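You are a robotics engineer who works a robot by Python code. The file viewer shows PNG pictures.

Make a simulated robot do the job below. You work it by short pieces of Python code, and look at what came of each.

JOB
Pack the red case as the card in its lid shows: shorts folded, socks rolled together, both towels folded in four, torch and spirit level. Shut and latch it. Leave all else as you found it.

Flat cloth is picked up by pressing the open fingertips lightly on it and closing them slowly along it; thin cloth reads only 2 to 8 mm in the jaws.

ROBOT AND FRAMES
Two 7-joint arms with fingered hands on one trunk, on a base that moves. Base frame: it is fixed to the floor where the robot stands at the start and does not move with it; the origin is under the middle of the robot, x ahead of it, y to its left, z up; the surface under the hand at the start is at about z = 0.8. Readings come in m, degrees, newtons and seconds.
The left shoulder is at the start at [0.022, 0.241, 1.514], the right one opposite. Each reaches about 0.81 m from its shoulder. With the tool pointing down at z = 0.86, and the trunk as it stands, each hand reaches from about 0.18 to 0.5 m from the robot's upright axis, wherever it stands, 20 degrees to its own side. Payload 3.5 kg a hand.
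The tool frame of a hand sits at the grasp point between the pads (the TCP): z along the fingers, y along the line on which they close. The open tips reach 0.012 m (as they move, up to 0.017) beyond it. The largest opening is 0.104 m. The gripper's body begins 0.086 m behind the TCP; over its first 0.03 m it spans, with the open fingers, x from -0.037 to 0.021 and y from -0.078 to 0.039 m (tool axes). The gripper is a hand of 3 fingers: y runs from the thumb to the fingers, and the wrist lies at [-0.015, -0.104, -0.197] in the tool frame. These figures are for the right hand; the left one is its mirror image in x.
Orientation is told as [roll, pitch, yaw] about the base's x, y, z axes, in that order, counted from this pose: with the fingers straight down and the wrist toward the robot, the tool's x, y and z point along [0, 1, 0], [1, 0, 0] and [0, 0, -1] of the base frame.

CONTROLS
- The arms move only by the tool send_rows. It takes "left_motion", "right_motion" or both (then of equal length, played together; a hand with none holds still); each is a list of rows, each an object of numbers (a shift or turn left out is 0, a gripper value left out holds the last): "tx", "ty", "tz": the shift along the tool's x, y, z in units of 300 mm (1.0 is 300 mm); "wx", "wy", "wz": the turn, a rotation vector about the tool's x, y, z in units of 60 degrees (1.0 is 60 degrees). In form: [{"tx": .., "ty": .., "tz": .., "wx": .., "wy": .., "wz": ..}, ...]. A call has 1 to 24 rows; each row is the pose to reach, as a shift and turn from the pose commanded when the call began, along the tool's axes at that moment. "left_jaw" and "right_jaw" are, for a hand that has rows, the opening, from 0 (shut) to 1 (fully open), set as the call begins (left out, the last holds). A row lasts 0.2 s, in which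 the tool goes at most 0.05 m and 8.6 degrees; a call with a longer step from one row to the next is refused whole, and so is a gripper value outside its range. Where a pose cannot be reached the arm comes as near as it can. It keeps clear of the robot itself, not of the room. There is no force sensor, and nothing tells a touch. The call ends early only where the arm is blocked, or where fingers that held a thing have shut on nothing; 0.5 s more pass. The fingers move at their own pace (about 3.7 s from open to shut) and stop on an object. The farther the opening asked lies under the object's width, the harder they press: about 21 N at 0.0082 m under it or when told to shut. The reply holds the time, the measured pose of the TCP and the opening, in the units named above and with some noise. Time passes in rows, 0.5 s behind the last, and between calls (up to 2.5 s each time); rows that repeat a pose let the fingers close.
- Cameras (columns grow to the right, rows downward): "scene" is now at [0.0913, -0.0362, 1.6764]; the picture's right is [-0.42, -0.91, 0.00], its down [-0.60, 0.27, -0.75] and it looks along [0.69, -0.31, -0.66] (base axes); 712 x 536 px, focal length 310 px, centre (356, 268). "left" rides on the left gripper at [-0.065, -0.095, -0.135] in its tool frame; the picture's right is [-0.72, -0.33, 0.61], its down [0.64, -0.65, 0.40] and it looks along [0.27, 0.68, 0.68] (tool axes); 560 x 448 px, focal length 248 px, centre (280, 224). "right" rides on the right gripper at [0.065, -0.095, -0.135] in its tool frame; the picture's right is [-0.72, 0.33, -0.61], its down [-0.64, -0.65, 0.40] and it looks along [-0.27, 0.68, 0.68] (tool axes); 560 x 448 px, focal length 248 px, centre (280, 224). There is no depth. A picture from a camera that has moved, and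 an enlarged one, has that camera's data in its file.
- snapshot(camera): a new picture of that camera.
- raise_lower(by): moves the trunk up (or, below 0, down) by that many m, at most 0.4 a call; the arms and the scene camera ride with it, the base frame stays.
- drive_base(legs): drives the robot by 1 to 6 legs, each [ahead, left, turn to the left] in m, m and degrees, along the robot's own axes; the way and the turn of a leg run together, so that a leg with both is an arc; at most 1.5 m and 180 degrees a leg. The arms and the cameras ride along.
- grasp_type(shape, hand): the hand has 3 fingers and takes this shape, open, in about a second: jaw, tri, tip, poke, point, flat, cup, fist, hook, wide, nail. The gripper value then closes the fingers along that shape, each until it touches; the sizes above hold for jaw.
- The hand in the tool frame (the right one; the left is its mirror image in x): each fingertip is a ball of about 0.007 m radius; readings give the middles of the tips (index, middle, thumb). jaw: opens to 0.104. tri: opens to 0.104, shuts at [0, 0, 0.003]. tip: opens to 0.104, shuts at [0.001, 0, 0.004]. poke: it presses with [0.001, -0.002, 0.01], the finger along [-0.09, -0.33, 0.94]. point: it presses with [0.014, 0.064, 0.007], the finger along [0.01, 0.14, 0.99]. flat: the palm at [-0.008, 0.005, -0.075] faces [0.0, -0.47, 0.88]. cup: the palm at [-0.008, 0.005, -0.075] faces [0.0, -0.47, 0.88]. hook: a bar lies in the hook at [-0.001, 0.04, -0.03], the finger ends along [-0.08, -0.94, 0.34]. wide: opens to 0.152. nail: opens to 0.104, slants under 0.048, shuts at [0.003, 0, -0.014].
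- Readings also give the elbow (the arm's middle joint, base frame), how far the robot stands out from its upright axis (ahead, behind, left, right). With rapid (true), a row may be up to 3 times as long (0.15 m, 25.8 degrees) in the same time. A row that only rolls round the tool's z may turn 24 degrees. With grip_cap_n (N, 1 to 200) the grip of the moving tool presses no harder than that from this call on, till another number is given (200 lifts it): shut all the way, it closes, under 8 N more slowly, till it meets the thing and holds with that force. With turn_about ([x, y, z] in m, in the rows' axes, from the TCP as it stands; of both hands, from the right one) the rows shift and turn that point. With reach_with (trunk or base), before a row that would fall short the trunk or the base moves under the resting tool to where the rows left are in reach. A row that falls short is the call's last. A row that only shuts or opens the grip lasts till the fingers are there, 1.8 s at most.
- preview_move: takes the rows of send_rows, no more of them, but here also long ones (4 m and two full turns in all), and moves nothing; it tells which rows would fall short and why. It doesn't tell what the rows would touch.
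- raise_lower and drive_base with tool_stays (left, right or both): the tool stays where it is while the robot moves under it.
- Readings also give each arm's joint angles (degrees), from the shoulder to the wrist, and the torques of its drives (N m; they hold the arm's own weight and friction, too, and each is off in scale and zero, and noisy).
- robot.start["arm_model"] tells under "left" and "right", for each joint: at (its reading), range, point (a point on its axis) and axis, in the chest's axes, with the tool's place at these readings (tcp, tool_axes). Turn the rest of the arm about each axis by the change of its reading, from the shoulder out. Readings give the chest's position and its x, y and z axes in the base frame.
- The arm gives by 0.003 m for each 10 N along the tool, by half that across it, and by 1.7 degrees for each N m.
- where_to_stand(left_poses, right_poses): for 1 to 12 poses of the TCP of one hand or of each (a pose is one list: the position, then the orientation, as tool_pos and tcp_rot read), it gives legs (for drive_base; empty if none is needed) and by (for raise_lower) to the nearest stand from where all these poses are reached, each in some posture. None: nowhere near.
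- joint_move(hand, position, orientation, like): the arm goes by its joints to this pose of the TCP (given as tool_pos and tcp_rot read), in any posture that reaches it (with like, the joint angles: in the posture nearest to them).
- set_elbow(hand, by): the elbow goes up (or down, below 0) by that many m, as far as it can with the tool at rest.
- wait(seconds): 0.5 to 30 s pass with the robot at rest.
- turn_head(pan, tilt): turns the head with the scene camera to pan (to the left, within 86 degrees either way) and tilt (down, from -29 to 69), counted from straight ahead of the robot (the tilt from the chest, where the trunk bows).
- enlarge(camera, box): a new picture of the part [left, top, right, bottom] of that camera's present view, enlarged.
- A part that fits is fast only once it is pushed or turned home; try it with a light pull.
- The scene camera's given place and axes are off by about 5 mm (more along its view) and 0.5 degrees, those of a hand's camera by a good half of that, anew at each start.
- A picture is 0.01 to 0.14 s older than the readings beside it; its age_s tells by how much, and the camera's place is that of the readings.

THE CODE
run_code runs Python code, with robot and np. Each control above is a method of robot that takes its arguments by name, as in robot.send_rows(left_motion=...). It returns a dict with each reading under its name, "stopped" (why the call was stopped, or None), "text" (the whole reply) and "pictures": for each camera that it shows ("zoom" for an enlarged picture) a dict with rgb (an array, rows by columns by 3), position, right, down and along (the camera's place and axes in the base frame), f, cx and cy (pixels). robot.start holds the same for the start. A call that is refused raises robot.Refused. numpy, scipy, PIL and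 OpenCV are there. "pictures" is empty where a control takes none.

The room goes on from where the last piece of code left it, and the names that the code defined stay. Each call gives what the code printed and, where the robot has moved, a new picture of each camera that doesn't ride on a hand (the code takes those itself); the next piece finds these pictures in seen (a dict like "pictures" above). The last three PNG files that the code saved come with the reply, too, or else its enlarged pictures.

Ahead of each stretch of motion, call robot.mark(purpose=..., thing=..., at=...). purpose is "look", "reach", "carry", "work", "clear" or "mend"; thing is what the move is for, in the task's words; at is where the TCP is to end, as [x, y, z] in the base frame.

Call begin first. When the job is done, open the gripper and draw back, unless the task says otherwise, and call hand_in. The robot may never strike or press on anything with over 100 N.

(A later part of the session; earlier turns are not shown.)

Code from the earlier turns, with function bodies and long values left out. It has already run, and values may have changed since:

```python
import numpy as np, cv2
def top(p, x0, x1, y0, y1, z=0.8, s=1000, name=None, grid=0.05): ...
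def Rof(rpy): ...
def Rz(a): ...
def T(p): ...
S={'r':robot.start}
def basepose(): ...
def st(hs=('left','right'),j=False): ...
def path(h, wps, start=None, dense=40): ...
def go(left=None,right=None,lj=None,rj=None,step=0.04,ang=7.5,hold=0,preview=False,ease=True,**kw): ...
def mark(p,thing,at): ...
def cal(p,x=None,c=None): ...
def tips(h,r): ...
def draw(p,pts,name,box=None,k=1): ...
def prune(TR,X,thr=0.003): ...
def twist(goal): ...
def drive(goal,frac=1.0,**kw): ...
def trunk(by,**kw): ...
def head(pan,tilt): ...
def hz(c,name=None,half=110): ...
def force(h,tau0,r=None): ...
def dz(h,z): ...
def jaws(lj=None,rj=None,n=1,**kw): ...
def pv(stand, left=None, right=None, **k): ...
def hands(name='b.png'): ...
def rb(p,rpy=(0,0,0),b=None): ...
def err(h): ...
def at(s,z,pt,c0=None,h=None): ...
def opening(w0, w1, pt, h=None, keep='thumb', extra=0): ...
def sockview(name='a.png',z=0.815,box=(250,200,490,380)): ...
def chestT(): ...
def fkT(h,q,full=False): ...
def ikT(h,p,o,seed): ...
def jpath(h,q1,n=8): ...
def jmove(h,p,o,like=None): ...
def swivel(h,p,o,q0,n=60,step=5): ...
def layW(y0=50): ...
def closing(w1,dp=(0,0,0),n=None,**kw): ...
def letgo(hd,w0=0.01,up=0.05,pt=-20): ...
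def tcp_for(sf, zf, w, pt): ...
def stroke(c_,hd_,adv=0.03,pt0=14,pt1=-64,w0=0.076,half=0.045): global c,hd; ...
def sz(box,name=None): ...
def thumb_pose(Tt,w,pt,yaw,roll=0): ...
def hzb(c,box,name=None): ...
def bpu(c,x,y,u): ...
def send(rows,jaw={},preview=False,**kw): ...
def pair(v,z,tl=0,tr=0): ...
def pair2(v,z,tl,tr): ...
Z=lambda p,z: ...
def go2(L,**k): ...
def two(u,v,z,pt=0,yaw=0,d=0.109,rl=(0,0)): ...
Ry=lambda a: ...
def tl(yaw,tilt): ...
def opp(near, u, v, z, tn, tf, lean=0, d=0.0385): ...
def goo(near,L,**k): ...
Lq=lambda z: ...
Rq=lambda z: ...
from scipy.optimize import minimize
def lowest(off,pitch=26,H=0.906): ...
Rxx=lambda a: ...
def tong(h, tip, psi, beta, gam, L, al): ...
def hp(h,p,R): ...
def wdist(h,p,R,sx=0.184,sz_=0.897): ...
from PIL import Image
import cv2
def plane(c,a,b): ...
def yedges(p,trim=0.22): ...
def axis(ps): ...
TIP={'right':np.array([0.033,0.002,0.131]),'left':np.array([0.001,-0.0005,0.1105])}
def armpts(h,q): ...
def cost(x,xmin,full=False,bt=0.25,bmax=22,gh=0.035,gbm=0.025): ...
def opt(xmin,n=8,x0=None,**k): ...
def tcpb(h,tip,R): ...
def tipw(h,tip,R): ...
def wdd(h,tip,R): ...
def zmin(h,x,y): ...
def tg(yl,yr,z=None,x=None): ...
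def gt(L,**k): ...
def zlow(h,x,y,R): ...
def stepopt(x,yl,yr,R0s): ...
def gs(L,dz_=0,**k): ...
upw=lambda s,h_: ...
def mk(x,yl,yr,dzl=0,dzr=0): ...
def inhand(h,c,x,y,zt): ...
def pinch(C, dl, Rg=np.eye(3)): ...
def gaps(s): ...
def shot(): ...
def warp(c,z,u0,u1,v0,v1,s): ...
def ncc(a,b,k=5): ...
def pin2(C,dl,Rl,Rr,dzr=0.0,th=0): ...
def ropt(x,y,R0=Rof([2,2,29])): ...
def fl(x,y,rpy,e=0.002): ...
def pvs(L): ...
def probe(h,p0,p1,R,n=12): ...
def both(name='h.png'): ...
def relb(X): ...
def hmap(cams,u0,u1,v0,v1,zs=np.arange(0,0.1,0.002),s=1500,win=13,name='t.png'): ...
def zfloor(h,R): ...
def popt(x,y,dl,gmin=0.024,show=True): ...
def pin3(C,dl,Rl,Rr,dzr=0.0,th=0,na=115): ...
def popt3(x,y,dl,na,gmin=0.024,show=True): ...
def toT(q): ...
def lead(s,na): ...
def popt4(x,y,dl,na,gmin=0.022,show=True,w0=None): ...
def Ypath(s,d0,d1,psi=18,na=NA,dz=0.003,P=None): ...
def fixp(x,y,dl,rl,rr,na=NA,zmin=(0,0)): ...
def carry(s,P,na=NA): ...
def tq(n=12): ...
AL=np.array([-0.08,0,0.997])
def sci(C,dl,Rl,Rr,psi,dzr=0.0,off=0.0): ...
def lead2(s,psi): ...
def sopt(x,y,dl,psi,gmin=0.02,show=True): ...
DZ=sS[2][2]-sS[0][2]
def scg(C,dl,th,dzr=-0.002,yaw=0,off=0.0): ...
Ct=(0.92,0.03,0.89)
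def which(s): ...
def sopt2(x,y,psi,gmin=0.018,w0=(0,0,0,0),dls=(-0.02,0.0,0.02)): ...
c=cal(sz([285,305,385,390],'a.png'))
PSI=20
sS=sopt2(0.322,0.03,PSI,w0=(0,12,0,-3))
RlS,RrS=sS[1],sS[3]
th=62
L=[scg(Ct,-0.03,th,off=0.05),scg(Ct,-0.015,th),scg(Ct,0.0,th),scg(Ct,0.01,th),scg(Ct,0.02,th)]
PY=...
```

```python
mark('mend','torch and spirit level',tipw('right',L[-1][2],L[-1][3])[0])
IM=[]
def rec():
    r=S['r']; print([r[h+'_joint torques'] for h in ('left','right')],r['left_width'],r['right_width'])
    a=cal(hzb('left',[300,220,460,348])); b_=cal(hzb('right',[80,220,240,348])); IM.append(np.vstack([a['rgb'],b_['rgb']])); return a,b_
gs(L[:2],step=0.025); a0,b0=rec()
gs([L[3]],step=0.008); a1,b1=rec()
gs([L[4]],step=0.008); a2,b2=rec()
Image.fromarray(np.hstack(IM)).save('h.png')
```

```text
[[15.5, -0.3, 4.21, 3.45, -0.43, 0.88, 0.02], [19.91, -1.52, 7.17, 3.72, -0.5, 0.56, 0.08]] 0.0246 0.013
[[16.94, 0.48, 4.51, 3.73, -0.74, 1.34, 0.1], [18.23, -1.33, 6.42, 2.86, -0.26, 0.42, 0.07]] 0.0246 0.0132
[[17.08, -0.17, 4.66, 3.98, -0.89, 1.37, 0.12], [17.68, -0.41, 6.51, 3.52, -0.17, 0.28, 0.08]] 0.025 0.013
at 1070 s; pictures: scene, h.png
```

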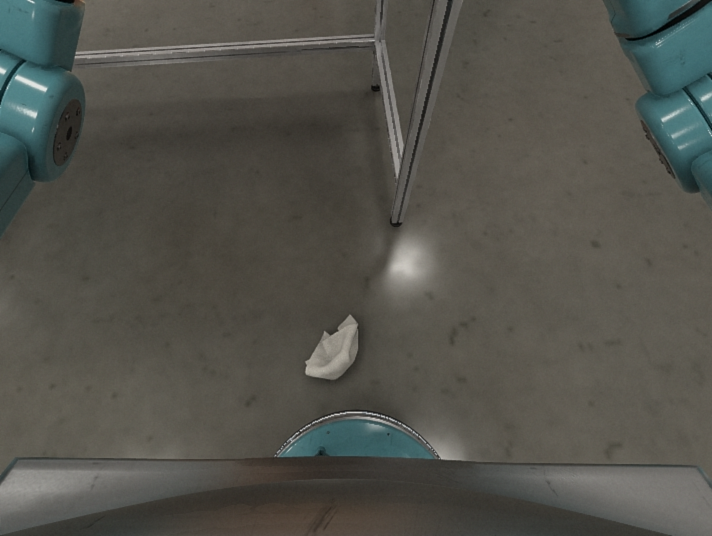

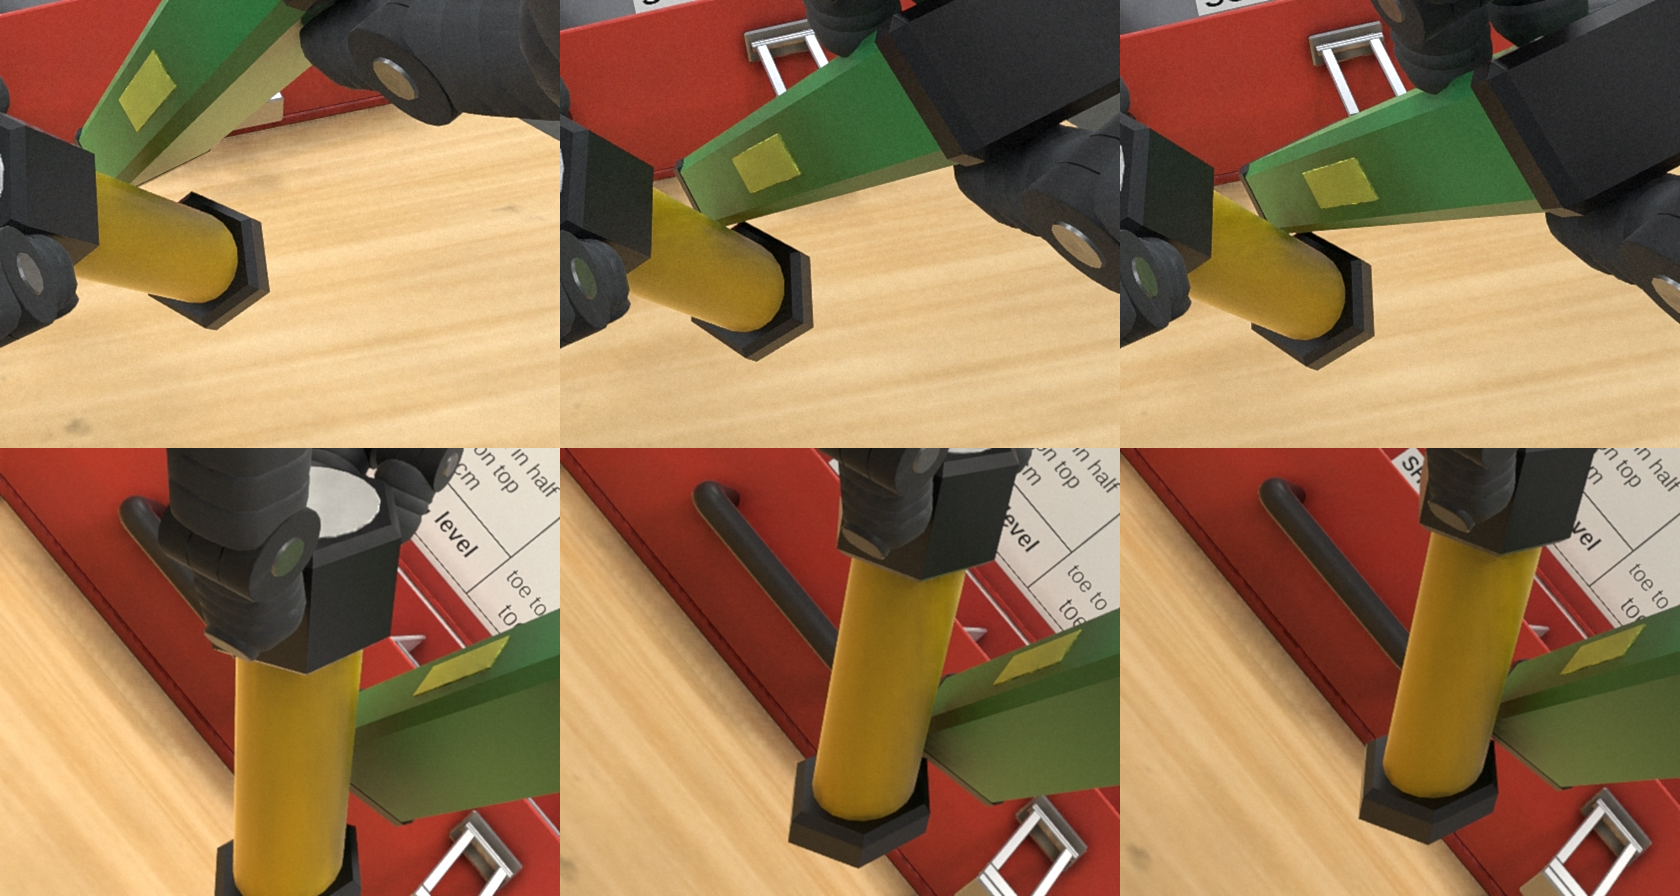

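```python
def setcfg(psi,rl,pl,rr,pr):
    global PSI,RlS,RrS
    PSI=psi; RlS=Rz(psi)@Rof([rl,pl,0]); RrS=Rz(psi)@Rof([rr,pr,0])
def low(x,y,dl,off=0.0,zmin=(0,0),show=True):
    s=sci((x,y,0),dl,RlS,RrS,PSI,0,off)
    zl=max(zlow('left',s[0][0],s[0][1],RlS),zfloor('left',RlS),zmin[0]); zr=max(zlow('right',s[2][0],s[2][1],RrS),zfloor('right',RrS),zmin[1])
    s=(np.r_[s[0][:2],zl],RlS,np.r_[s[2][:2],zr],RrS)
    if show: print(dl,'lead',np.round(lead2(s,PSI),4),s[0].round(3),s[2].round(3),np.round(gaps(s),3),which(s)[:2])
    return s
L0=[scg(Ct,-0.02,62,off=0.01)]
for cfg in ((0,-19,11,19,10),(-8,-17,9,19,13),(-15,-15,8,18,15)):
    setcfg(*cfg); print(cfg)
    for d in (-0.06,-0.03,0.0,0.03): low(0.32,0.03,d)
setcfg(-8,-17,9,19,13)
L=L0+[scg(Ct,d,62,dzr=-0.003) for d in (-0.012,0.01,0.03)]
print([round(gaps(s)[0],3) for s in L],gs(L,preview=True)[:300])
```

```text
(0, -19, 11, 19, 10)
-0.06 lead [0.027  0.0358] [0.274 0.03  0.03 ] [0.36  0.03  0.034] [0.064 0.016] (np.int64(12), np.int64(12))
-0.03 lead [0.0282 0.0326] [0.289 0.03  0.031] [0.346 0.03  0.031] [0.04  0.023] (np.int64(12), np.int64(12))
0.0 lead [0.0298 0.0298] [0.304 0.03  0.032] [0.33  0.03  0.028] [0.022 0.03 ] (np.int64(12), np.int64(12))
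0.03 lead [0.0318 0.0274] [0.319 0.03  0.034] [0.316 0.03  0.026] [0.015 0.04 ] (np.int64(12), np.int64(12))
(-8, -17, 9, 19, 13)
-0.06 lead [0.0252 0.0341] [0.274 0.036 0.027] [0.36  0.024 0.032] [0.079 0.018] (np.int64(2), np.int64(6))
-0.03 lead [0.0269 0.0314] [0.289 0.034 0.029] [0.345 0.026 0.029] [0.055 0.02 ] (np.int64(12), np.int64(12))
0.0 lead [0.029  0.0292] [0.304 0.032 0.031] [0.33  0.029 0.027] [0.03  0.026] (np.int64(12), np.int64(12))
0.03 lead [0.0314 0.0274] [0.319 0.03  0.034] [0.316 0.031 0.025] [0.012 0.035] (np.int64(12), np.int64(12))
(-15, -15, 8, 18, 15)
-0.06 lead [0.0233 0.0319] [0.276 0.042 0.025] [0.359 0.02  0.029] [0.075 0.015] (np.int64(2), np.int64(6))
-0.03 lead [0.0255 0.0299] [0.29  0.038 0.027] [0.345 0.023 0.027] [0.062 0.018] (np.int64(12), np.int64(12))
0.0 lead [0.028  0.0284] [0.305 0.034 0.03 ] [0.33  0.027 0.026] [0.035 0.023] (np.int64(12), np.int64(12))
0.03 lead [0.0309 0.0272] [0.319 0.03  0.033] [0.316 0.031 0.024] [0.01  0.032] (np.int64(12), np.int64(12))
[np.float64(0.019), np.float64(0.039), np.float64(0.024), np.float64(0.013)] every row is in reach
at 1070 s; pictures: scene
```

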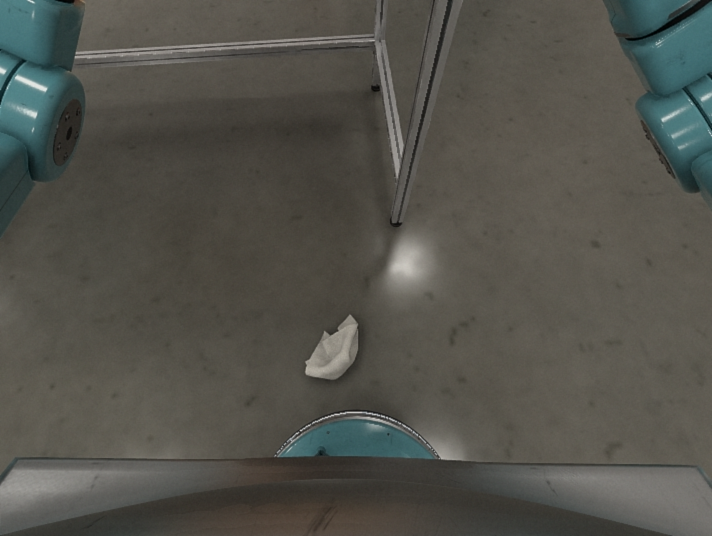

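```python
def mingap(L):
    Pl=path('left',[tipw('left',s[0],s[1]) for s in L],dense=8); Pr=path('right',[tipw('right',s[2],s[3]) for s in L],dense=8); g=[]
    for (p,R),(q,Q_) in zip(Pl,Pr):
        a,ra=hp('left',p,R); b_,rb_=hp('right',q,Q_); g.append((np.linalg.norm(a[:,None]-b_[None],axis=2)-ra[:,None]-rb_[None]).min())
    return round(min(g),3)
setcfg(20,-15,24,11,0); L0=[scg(Ct,-0.02,62,off=0.005),scg(Ct,-0.022,62,off=0.04)]
setcfg(-6,-19,10,20,12)
L=L0+[scg(Ct,-0.022,62,off=0.04)]+[scg(Ct,d,62,dzr=-0.003) for d in (-0.012,0.012,0.032)]
print(mingap(L),gs(L,preview=True)[:300])
if mingap(L)>0.012:
    IM=[]
    gs(L[:4],step=0.02); a0,b0=rec()
    gs([L[4]],step=0.008); a1,b1=rec()
    gs([L[5]],step=0.008); a2,b2=rec()
    Image.fromarray(np.hstack(IM)).save('h.png')
```

```text
0.017 every row is in reach
[[14.98, -0.03, 5.14, 2.89, -0.42, 0.96, 0.08], [20.41, -0.77, 5.39, 4.88, -0.3, 0.83, 0.04]] 0.025 0.0128
[[16.39, -0.17, 5.33, 2.82, -0.6, 1.26, 0.05], [19.49, -1.46, 4.94, 4.33, -0.18, 0.57, 0.05]] 0.0254 0.0128
[[17.65, -0.22, 5.94, 3.78, -0.72, 1.57, 0.12], [17.31, -1.58, 3.98, 4.18, 0.01, 0.35, 0.03]] 0.0254 0.013
at 1074 s; pictures: scene, h.png
```

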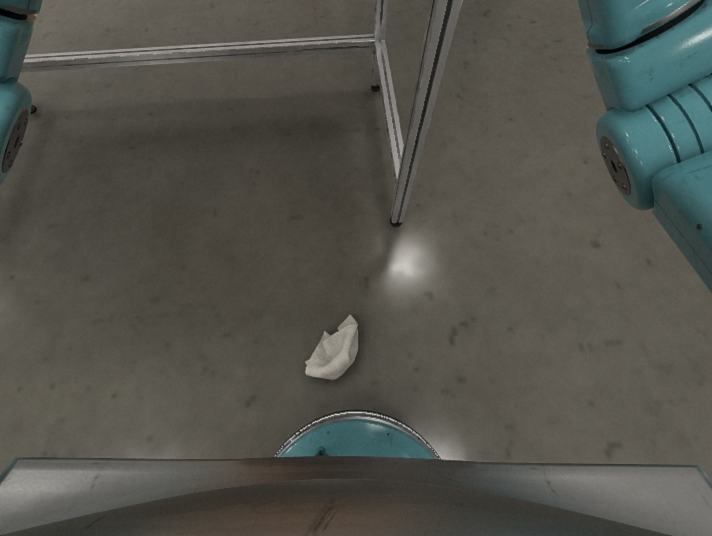

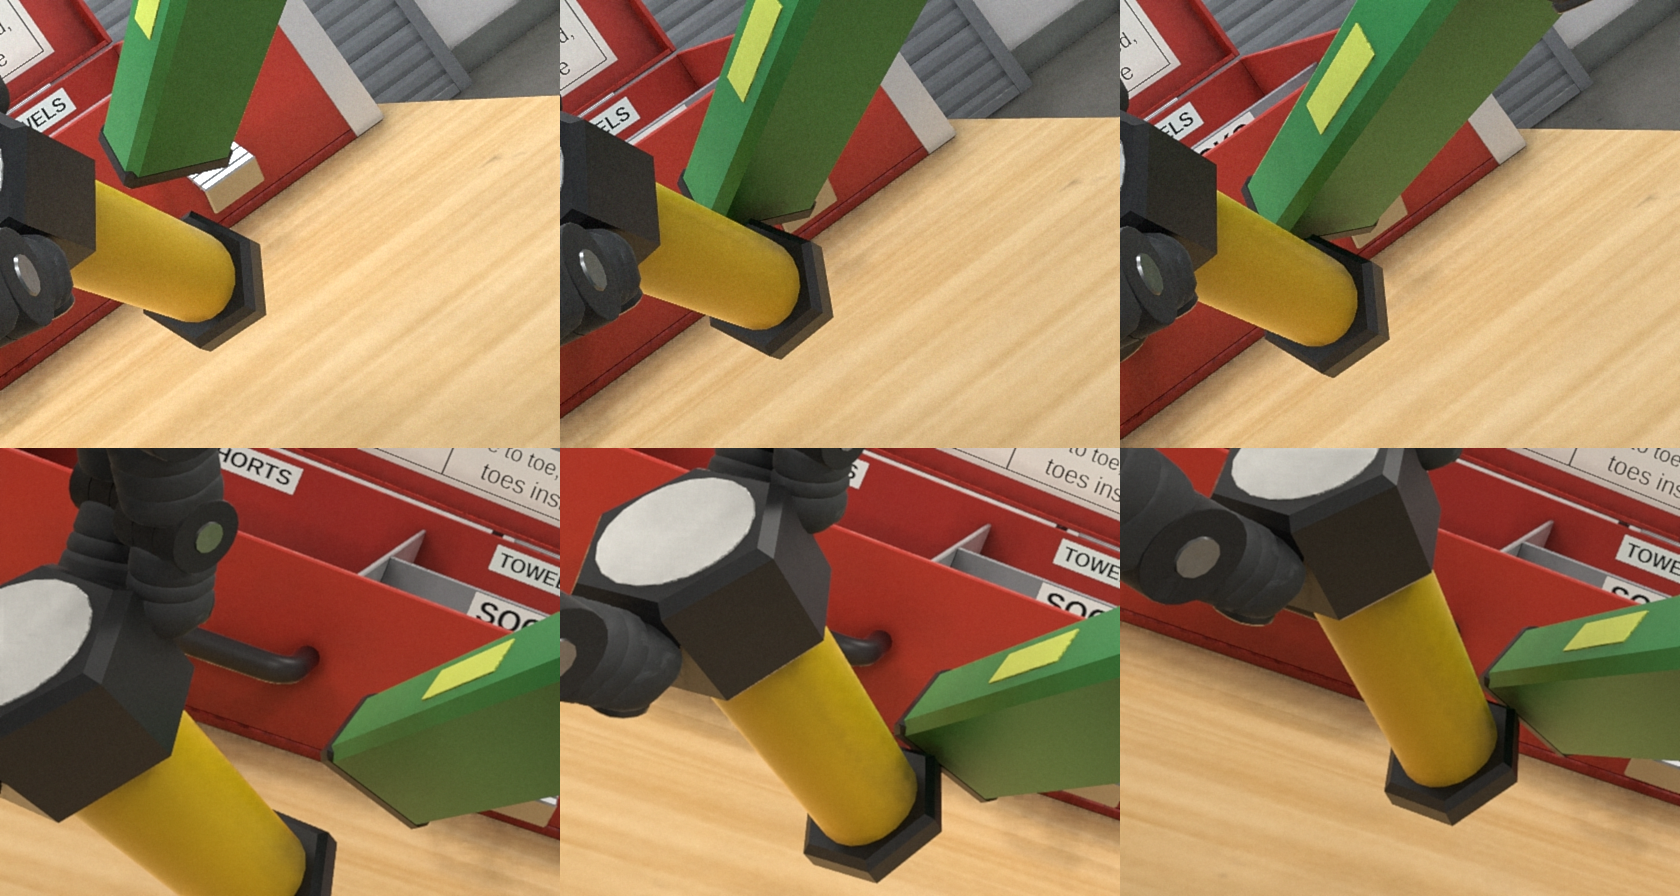

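```python
L=[scg(Ct,-0.01,62),scg((0.76,0.03,0.93),-0.02,62,off=0.06),scg((0.71,0.03,0.72),-0.02,62,off=0.12),scg((0.62,0.03,0.42),-0.02,45,off=0.18),scg((0.38,0.03,0.15),-0.02,0,off=0.24)]
t=gs(L,preview=True); print(mingap(L),t[:300])
if t.startswith('every'):
    mark('mend','white towel',tipw('right',L[-1][2],L[-1][3])[0])
    gs(L[:1],step=0.015); gs(L[1:],step=0.047,ang=8); st(('left','right'),j=True)
    a2,b2=both(); hands('h0.png'); c=cal(sz([285,305,385,390],'a.png'))
```

```text
0.022 every row is in reach
left T [-0.0796 -0.2402  0.2516] rpy [-19.    9.8 -10.7] err mm [-0.1  0.3  1.9] w 0.025
   q [29.7, 41.5, -64.9, 82.5, -5.8, -18.8, 81.8] tq [3.86, 4.53, 1.9, 3.18, -0.05, 0.49, -0.03] elbow [-0.2445  0.0026  0.657 ]
right T [-0.0869 -0.5808  0.267 ] rpy [ 20.2  11.9 -11. ] err mm [-0.4 -0.9  0.3] w 0.0124
   q [30.7, 36.0, -64.4, 86.7, -8.1, -32.3, 92.7] tq [4.41, 3.83, 2.93, 5.58, -0.15, 0.26, 0.03] elbow [-0.3093 -0.8132  0.641 ]
t 1080.1 base [-0.4833 -0.4004 -4.9   ] chest z 0.9088
at 1080 s; pictures: scene, h.png, h0.png, a.png
```

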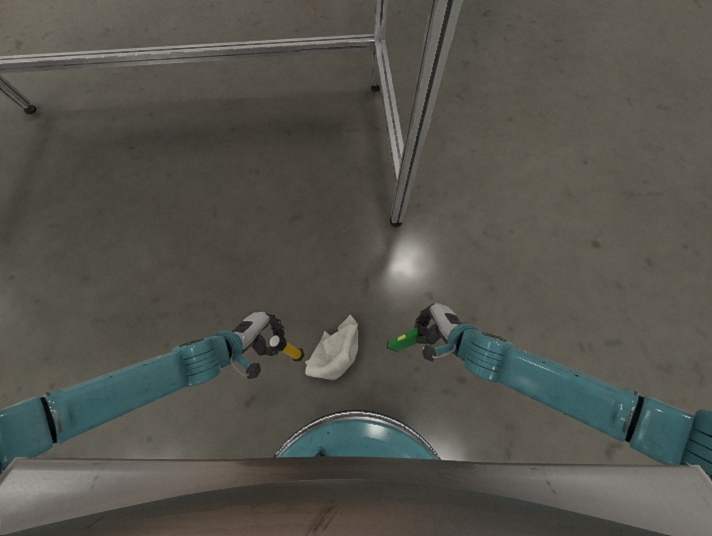

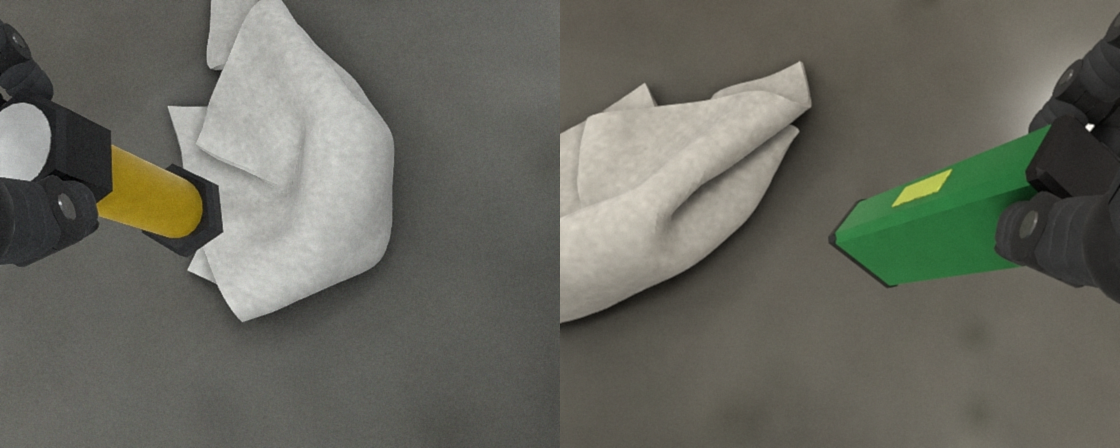

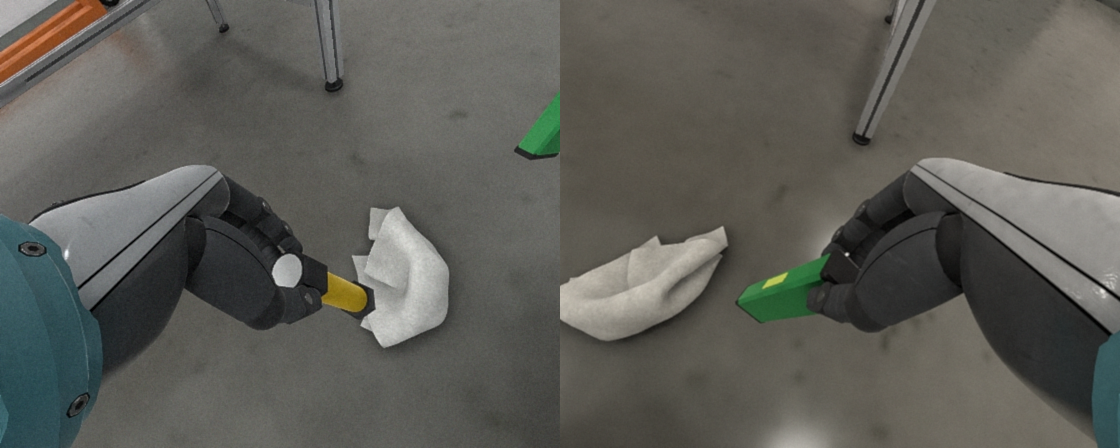

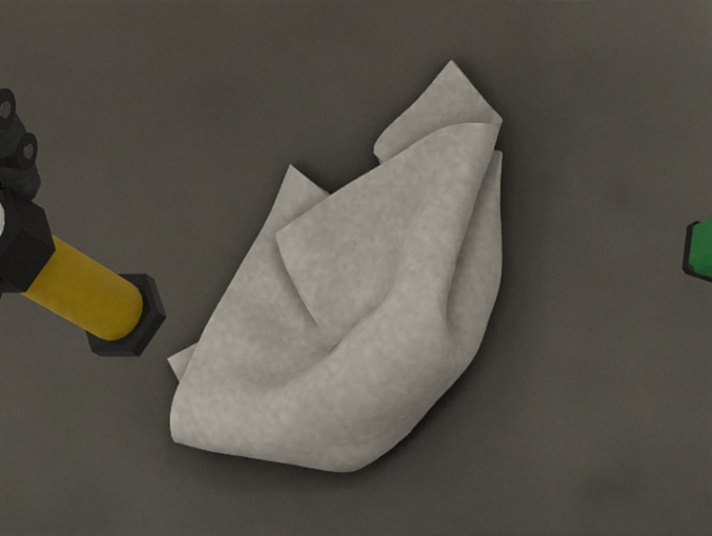

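```python
print('level',inhand('right',b2,(302+329)/2,(199+287)/2,0.131).round(4),' torch',inhand('left',a2,183,209,0.105).round(4))
print(S['r']['left_fingertips'],S['r']['right_fingertips'])
A=cal(hzb('left',[310,195,510,355])); Bq=cal(hzb('right',[0,200,200,360]))
H,Q=hmap([c,A,Bq],-0.2,0.03,-0.48,-0.23,win=11)
```

```text
level [0.0029 0.0033 0.131 ]  torch [-0.0042 -0.0022  0.105 ]
[[-0.0058, 0.0176, 0.0035], [0.0104, 0.0195, 0.003], [-0.0007, -0.024, 0.0027]] [[0.0053, 0.0127, 0.0038], [-0.0118, 0.0131, 0.0026], [-0.0009, -0.0176, 0.0042]]
at 1080 s; pictures: t.png
```

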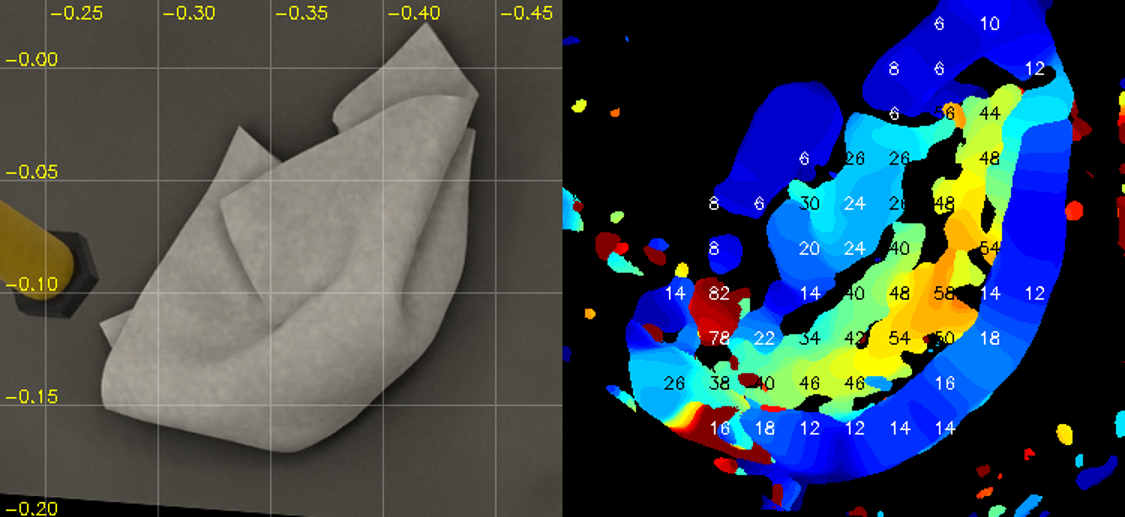

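```python
TIP['right']=np.array([0.003,0.003,0.132]); TIP['left']=np.array([-0.003,-0.002,0.110]); ER=np.array([0.997,0,-0.075]); AL=np.array([-0.03,-0.01,0.9995])
def sopt3(x,y,psi,gmin=0.016,w0=(0,0,0,0),dls=(-0.02,0.02),dl=-0.01):
    def ev(w,full=False):
        Rl=Rz(psi)@Rof([w[0],w[1],0]); Rr=Rz(psi)@Rof([w[2],w[3],0])
        s=sci((x,y,0),dl,Rl,Rr,psi)
        zl=max(zlow('left',s[0][0],s[0][1],Rl),zfloor('left',Rl)); zr=max(zlow('right',s[2][0],s[2][1],Rr),zfloor('right',Rr))
        gg=[gaps(sci((x,y,zl),d,Rl,Rr,psi,zr-zl)) for d in dls]; g=min(a[0] for a in gg); gb=min(a[1] for a in gg)
        s=sci((x,y,zl),dl,Rl,Rr,psi,zr-zl); hl,hr=lead2(s,psi)
        if full: return s,hl,hr,g,gb,w
        return hl+hr+0.5*abs(hl-hr)+300*max(0,gmin-g)**2+300*max(0,0.024-gb)**2
    r=minimize(ev,np.array(w0,float),method='Nelder-Mead',options={'maxiter':2500,'xatol':0.05,'fatol':1e-6,'initial_simplex':np.vstack([np.array(w0,float),np.array(w0)+5*np.eye(4)])})
    s,hl,hr,g,gb,w=ev(r.x,True)
    print(psi,(x,y),'lead',round(hl,4),round(hr,4),s[0].round(3),s[2].round(3),np.round(w),round(g,3),round(gb,3),'axes',(s[1]@AL).round(2),(s[3]@np.array([0.075,0,0.997])).round(2),which(s)[:2])
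    return s
RES={}
for psi in (-50,-65,-80,-95):
    for w0 in ((-5,5,10,28),(12,5,-5,30)):
        s=sopt3(0.32,0.035,psi,w0=w0); RES[psi,w0]=s
        print('     ',gs([upw((s[0]+[0,0.06,0],s[1],s[2]-[0,0.06,0],s[3]),0.08),s],preview=True)[:200])
```

```text
-50 (0.32, 0.035) lead 0.0267 0.0267 [0.307 0.051 0.03 ] [0.33  0.023 0.022] [-6. 11. 16. 25.] 0.016 0.023 axes [-0.23  0.06 -0.97] [ 0.    0.53 -0.85] (np.int64(10), np.int64(12))
      every row is in reach
-50 (0.32, 0.035) lead 0.0519 0.0651 [0.307 0.051 0.057] [0.33  0.023 0.059] [16. 19. -3. 36.] 0.012 0.02 axes [-0.02  0.42 -0.91] [-0.35  0.46 -0.81] (np.int64(3), np.int64(6))
      left hand would fall short: row 10, 11, 12 (row 10: the arm would meet the robot's body; short by 0.021 m and 0.0 degrees; no clear posture reaches the last pose from here; it does with the base 0.0 m
-65 (0.32, 0.035) lead 0.0281 0.0262 [0.311 0.054 0.031] [0.327 0.021 0.021] [-3. 10. 13. 30.] 0.016 0.023 axes [-0.15  0.12 -0.98] [ 0.06  0.55 -0.83] (np.int64(2), np.int64(7))
      every row is in reach
-65 (0.32, 0.035) lead 0.0541 0.0598 [0.311 0.054 0.06 ] [0.327 0.021 0.053] [15. 24. -4. 40.] 0.014 0.022 axes [ 0.04  0.47 -0.88] [-0.27  0.59 -0.76] (np.int64(3), np.int64(6))
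      every row is in reach
-80 (0.32, 0.035) lead 0.0315 0.0315 [0.316 0.056 0.032] [0.323 0.02  0.025] [-1.  2. 11. 40.] 0.015 0.023 axes [-0.06  0.04 -1.  ] [ 0.15  0.66 -0.73] (np.int64(2), np.int64(7))
      every row is in reach
-80 (0.32, 0.035) lead 0.04 0.0541 [0.316 0.056 0.046] [0.323 0.02  0.047] [11. 22. -7. 42.] 0.013 0.021 axes [ 0.09  0.4  -0.91] [-0.17  0.64 -0.75] (np.int64(3), np.int64(6))
      every row is in reach
-95 (0.32, 0.035) lead 0.032 0.032 [0.322 0.056 0.032] [0.319 0.02  0.025] [ 6.  0.  2. 43.] 0.015 0.023 axes [ 0.07  0.01 -1.  ] [ 0.17  0.67 -0.73] (np.int64(2), np.int64(7))
      every row is in reach
-95 (0.32, 0.035) lead 0.0362 0.0481 [0.322 0.056 0.042] [0.319 0.02  0.041] [  8.  21. -11.  43.] 0.014 0.021 axes [ 0.15  0.36 -0.92] [-0.05  0.68 -0.73] (np.int64(3), np.int64(6))
      every row is in reach
at 1080 s; pictures: scene
```

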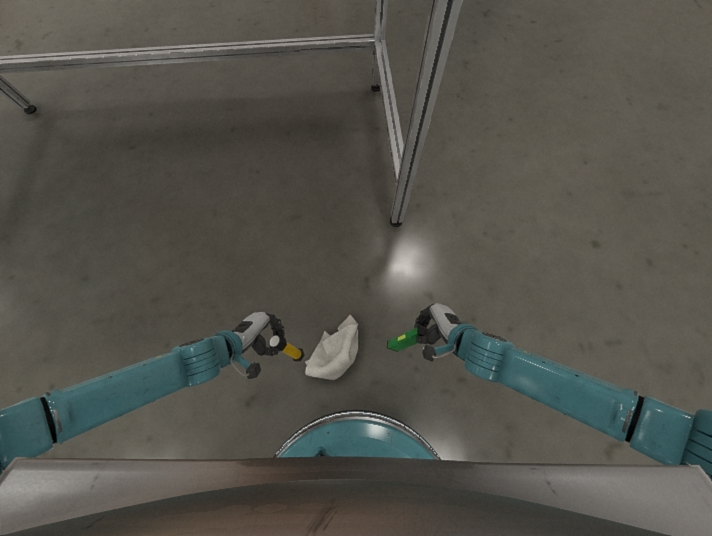

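```python
def rk(x,y,rl,pt,psi=-58,e=0.001):
    R=Rz(psi)@Rof([rl,pt,0]); return ((x,y,max(zlow('right',x,y,R),zfloor('right',R))+e),R)
for x,y in [(0.46,-0.18),(0.43,-0.135),(0.39,-0.08),(0.355,-0.03)]:
    best=min(((zlow('right',x,y,Rz(-58)@Rof([a,b_,0]))+2e-4*abs(b_-5),a,b_) for a in range(0,26,2) for b_ in range(0,34,2))); print(x,y,best,np.round(rk(x,y,best[1],best[2])[0],4))
RK=[rk(0.46,-0.18,14,10),rk(0.43,-0.135,14,10),rk(0.39,-0.08,14,14),rk(0.355,-0.03,14,20)]; print([np.round(p,4) for p,R in RK])
setcfg(-62,-3,10,13,28)
sH=(np.array([0.33,0.17,0.10]),RlS,np.array(RK[0][0])+[0,0,0.08],RK[0][1])
L=[sH]+[(sH[0],sH[1],p,R) for p,R in RK]
t=gs(L,preview=True); print(mingap(L),t[:300])
if t.startswith('every'):
    mark('mend','white towel',(-0.03,-0.46,0.22))
    drive((-0.49,-0.28,0.0)); gs([sH]); st(('left','right'),j=True)
    c=cal(sz([325,300,435,385],'a.png')); b=basepose()
    im=top(c,-0.22,0.04,-0.52,-0.22,z=0.02,s=2400)
    for p,R in RK:
        w=toT(p); cv2.circle(im,(int((-0.22-w[1])*2400),int((0.04-w[0])*2400)),6,(0,255,0),-1)
    Image.fromarray(im).save('t.png')
```

```text
0.46 -0.18 (np.float64(0.01677399123708627), 14, 12) [ 0.46   -0.18    0.0164]
0.43 -0.135 (np.float64(0.01303752341085209), 14, 16) [ 0.43   -0.135   0.0118]
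0.39 -0.08 (np.float64(0.012105353797455917), 14, 20) [ 0.39   -0.08    0.0118]
0.355 -0.03 (np.float64(0.01608475864576828), 14, 24) [ 0.355  -0.03    0.0133]
[array([ 0.46  , -0.18  ,  0.0169]), array([ 0.43 , -0.135,  0.015]), array([ 0.39  , -0.08  ,  0.0136]), array([ 0.355, -0.03 ,  0.015])]
0.113 every row is in reach
left T [-0.1008 -0.0854  0.251 ] rpy [-19.    9.8  -5.8] err mm [0. 0. 0.] w 0.025
right T [-0.0789 -0.4252  0.2674] rpy [20.1 11.8 -6.1] err mm [0. 0. 0.] w 0.0124
t 1081.5 base [-0.4932 -0.2778  0.1   ] chest z 0.9088
left T [-0.1462 -0.121   0.2081] rpy [ -3.2  10.1 -61.7] err mm [-0.3  0.6  0.4] w 0.0248
   q [55.4, 31.9, -107.9, 72.0, -2.2, -13.2, 50.6] tq [5.03, 2.22, 1.88, 2.33, -0.09, 0.51, 0.02] elbow [-0.19    0.0986  0.655 ]
right T [-0.0527 -0.4915  0.2231] rpy [ 13.7  10.  -58.1] err mm [-0.5  0.2  0.2] w 0.0124
   q [21.8, 17.4, -41.2, 71.8, -25.9, -52.7, 123.0] tq [4.13, 0.59, 1.04, 5.48, -0.3, -0.03, -0.02] elbow [-0.3155 -0.5913  0.606 ]
t 1084.0 base [-0.4932 -0.2773  0.1   ] chest z 0.9091
at 1084 s; pictures: scene, a.png, t.png
```

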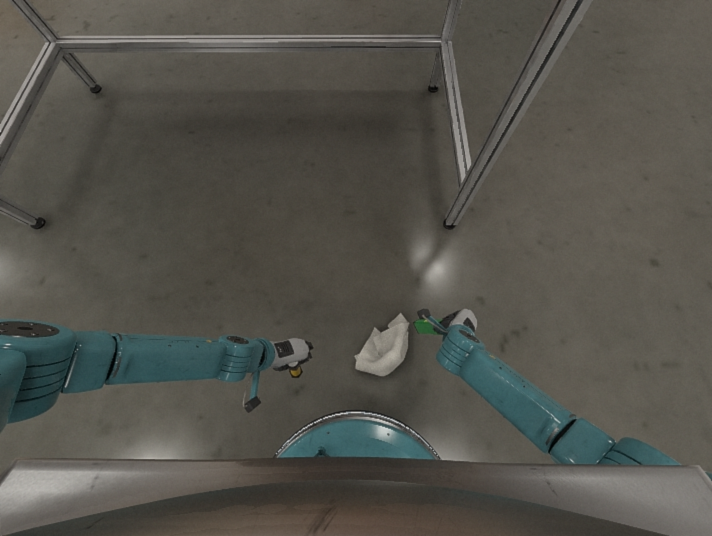

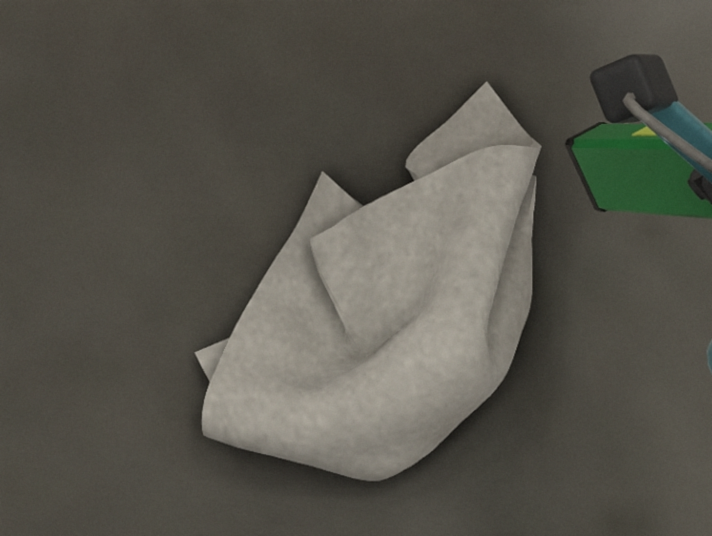

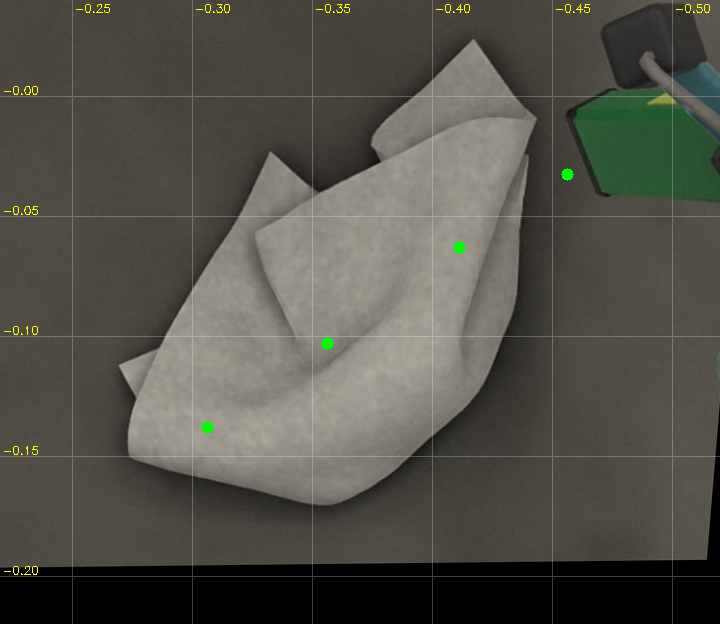

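```python
def rko(x,y,psi=-62):
    best=None
    for a in range(-4,20):
        for p_ in range(0,32):
            R=Rz(psi)@Rof([a,p_,0]); z=max(zlow('right',x,y,R),zfloor('right',R))+0.0005; l=z-0.0105*R[2,1]
            if best is None or l<best[0]: best=(l,a,p_,z,R)
    print(x,y,np.round(best[:4],4)); return ((x,y,best[3]),best[4])
RK=[rko(0.428,-0.195),rko(0.412,-0.145),rko(0.388,-0.09),rko(0.36,-0.04)]
W=[tipw('right',np.array(RK[0][0])+[0,0,0.03],RK[0][1])]+[tipw('right',p,R) for p,R in RK]
t=go(right=W,preview=True); print(t)
if t.startswith('every'):
    mark('mend','white towel',W[-1][0])
    go(right=W,step=0.016); st(('right',),j=True)
    c=cal(sz([300,315,410,398],'a.png')); hands('h0.png')
    A=cal(hzb('left',[100,60,420,316])); Bq=cal(hzb('right',[0,180,260,388])); Image.fromarray(np.hstack([A['rgb'],Bq['rgb']])).save('h.png')
```

```text
0.428 -0.195 [0.01   9.     9.     0.0084]
0.412 -0.145 [ 0.011   9.     12.      0.0088]
0.388 -0.09 [ 0.0128 11.     16.      0.0099]
0.36 -0.04 [ 0.0158 13.     23.      0.0117]
every row is in reach
right T [-0.1375 -0.3768  0.1346] rpy [ 13.   21.2 -62.4] err mm [ 2.2 -3.1  4. ] w 0.0195
   q [34.9, -2.2, -73.0, 25.7, -22.3, -36.2, 160.3] tq [-0.94, -6.06, -0.42, 2.53, 0.47, 1.48, -0.22] elbow [-0.2616 -0.4789  0.602 ]
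t 1087.7 base [-0.4933 -0.2772  0.1   ] chest z 0.9092
at 1088 s; pictures: scene, a.png, h0.png, h.png
```

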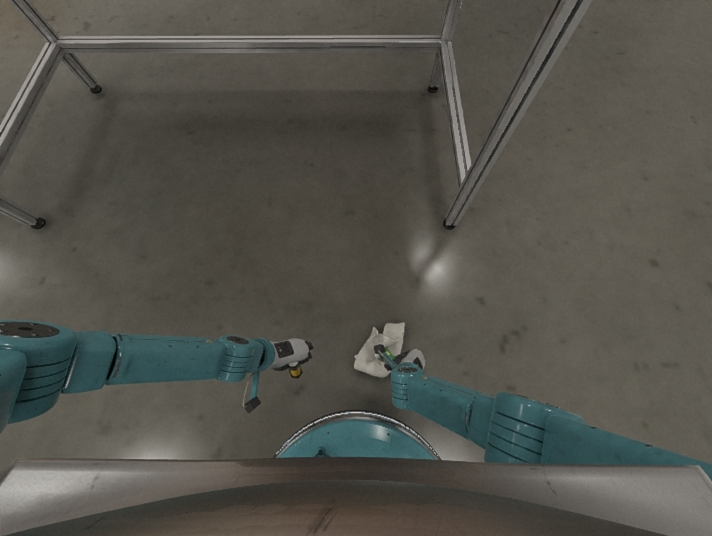

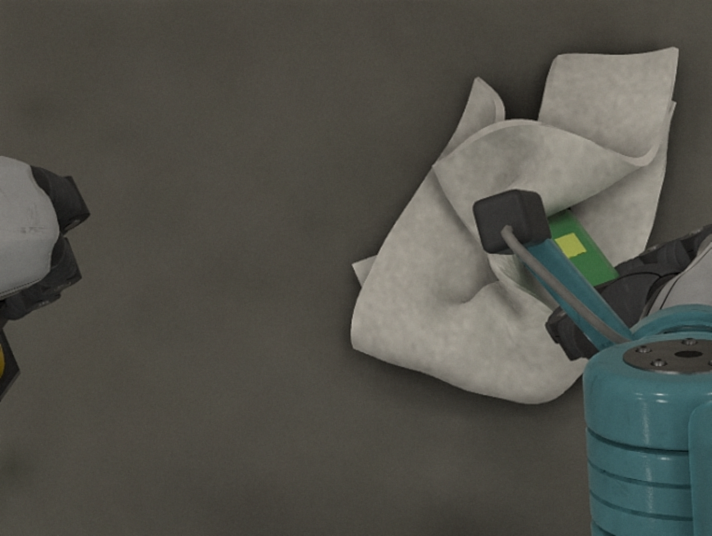

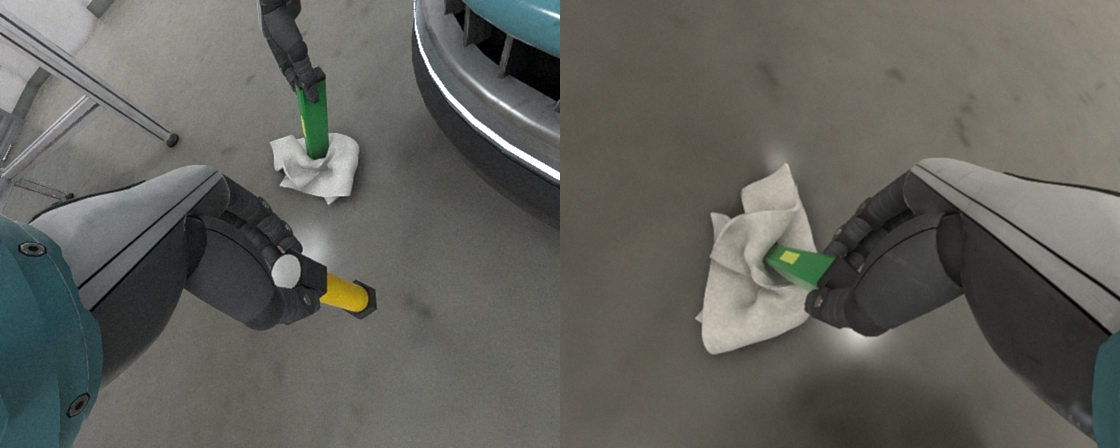

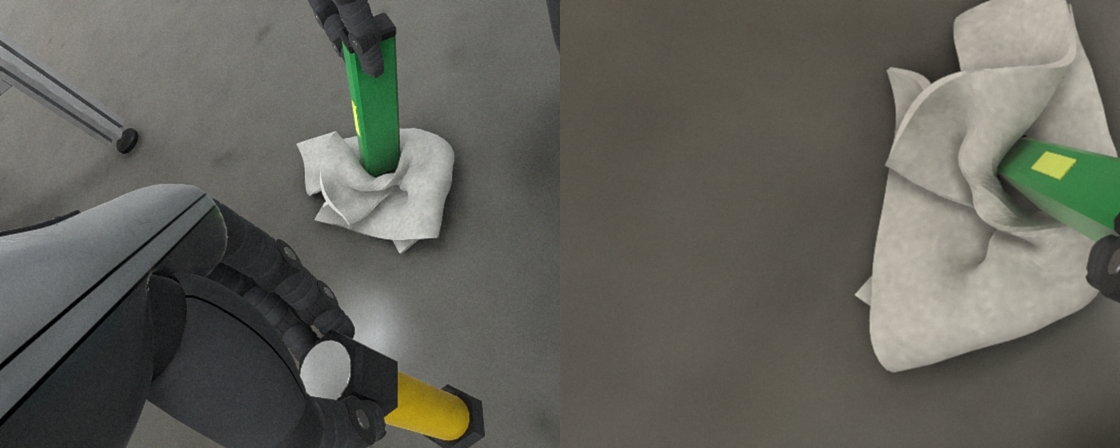

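```python
W=[tipw('right',np.array(RK[2][0])+[0,0,0.008],RK[2][1]),tipw('right',np.array([0.396,-0.108,0.024]),RK[2][1])]
mark('mend','spirit level',W[-1][0])
go(right=W,step=0.014); st(('right',),j=True); print(S['r']['right_fingertips'])
c=cal(sz([300,315,410,398],'a.png'))
A=cal(hzb('left',[230,50,390,178])); A2=cal(hzb('left',[240,100,400,228])); Bq=cal(hzb('right',[110,190,330,366])); Image.fromarray(np.hstack([A['rgb'],A2['rgb'],Bq['rgb']])).save('h.png')
```

```text
right T [-0.1065 -0.4264  0.149 ] rpy [ 10.9  15.9 -61.9] err mm [0.  0.2 0.2] w 0.0137
   q [35.1, 6.8, -70.2, 40.0, -18.4, -45.2, 150.4] tq [4.86, -2.38, 0.59, 3.2, -0.18, -0.11, 0.04] elbow [-0.2584 -0.5276  0.6   ]
t 1089.8 base [-0.4932 -0.2773  0.1   ] chest z 0.9088
[[0.0072, 0.0152, 0.004], [-0.0108, 0.0147, 0.0054], [0.0001, -0.0172, 0.0032]]
at 1090 s; pictures: scene, a.png, h.png
```

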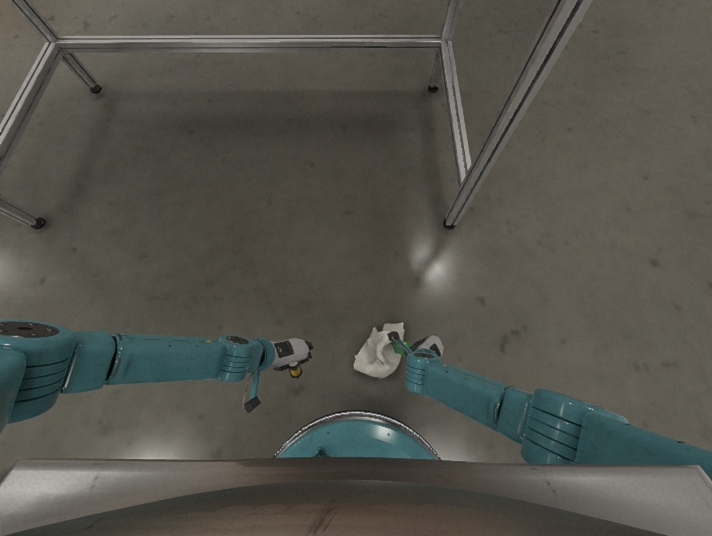

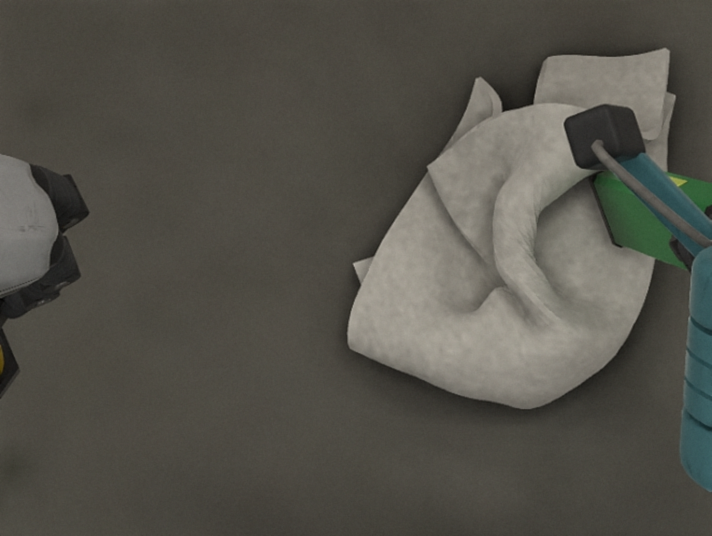

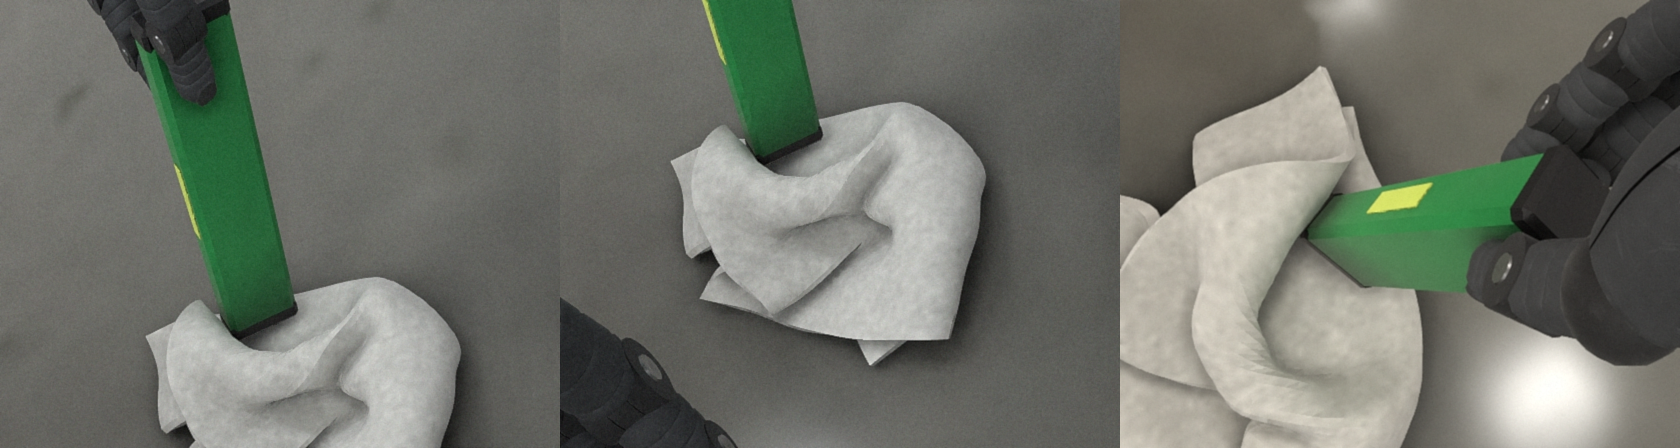

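```python
W=[tipw('right',np.array([0.405,-0.128,0.034]),RK[2][1]),tipw('right',np.array([0.40,-0.14,0.10]),RK[2][1])]
go(right=W,step=0.02); st(('right',)); print(S['r']['right_fingertips'])
c=cal(sz([340,310,425,385],'a.png'))
a2,b2=both('h0.png')
A=cal(hzb('left',[250,110,380,214])); Bq=cal(hzb('right',[40,190,260,366]))
H,Q=hmap([c,A,Bq],-0.2,0.03,-0.48,-0.23,win=10)
```

```text
right T [-0.1025 -0.4582  0.225 ] rpy [ 11.   15.9 -61.8] err mm [-0.1  0.4  0.2] w 0.0141
t 1091.6 base [-0.4932 -0.2773  0.1   ] chest z 0.9092
[[0.004, 0.0146, 0.0039], [-0.01, 0.0141, 0.0042], [0.0004, -0.0176, 0.0027]]
at 1092 s; pictures: scene, a.png, h0.png, t.png
```

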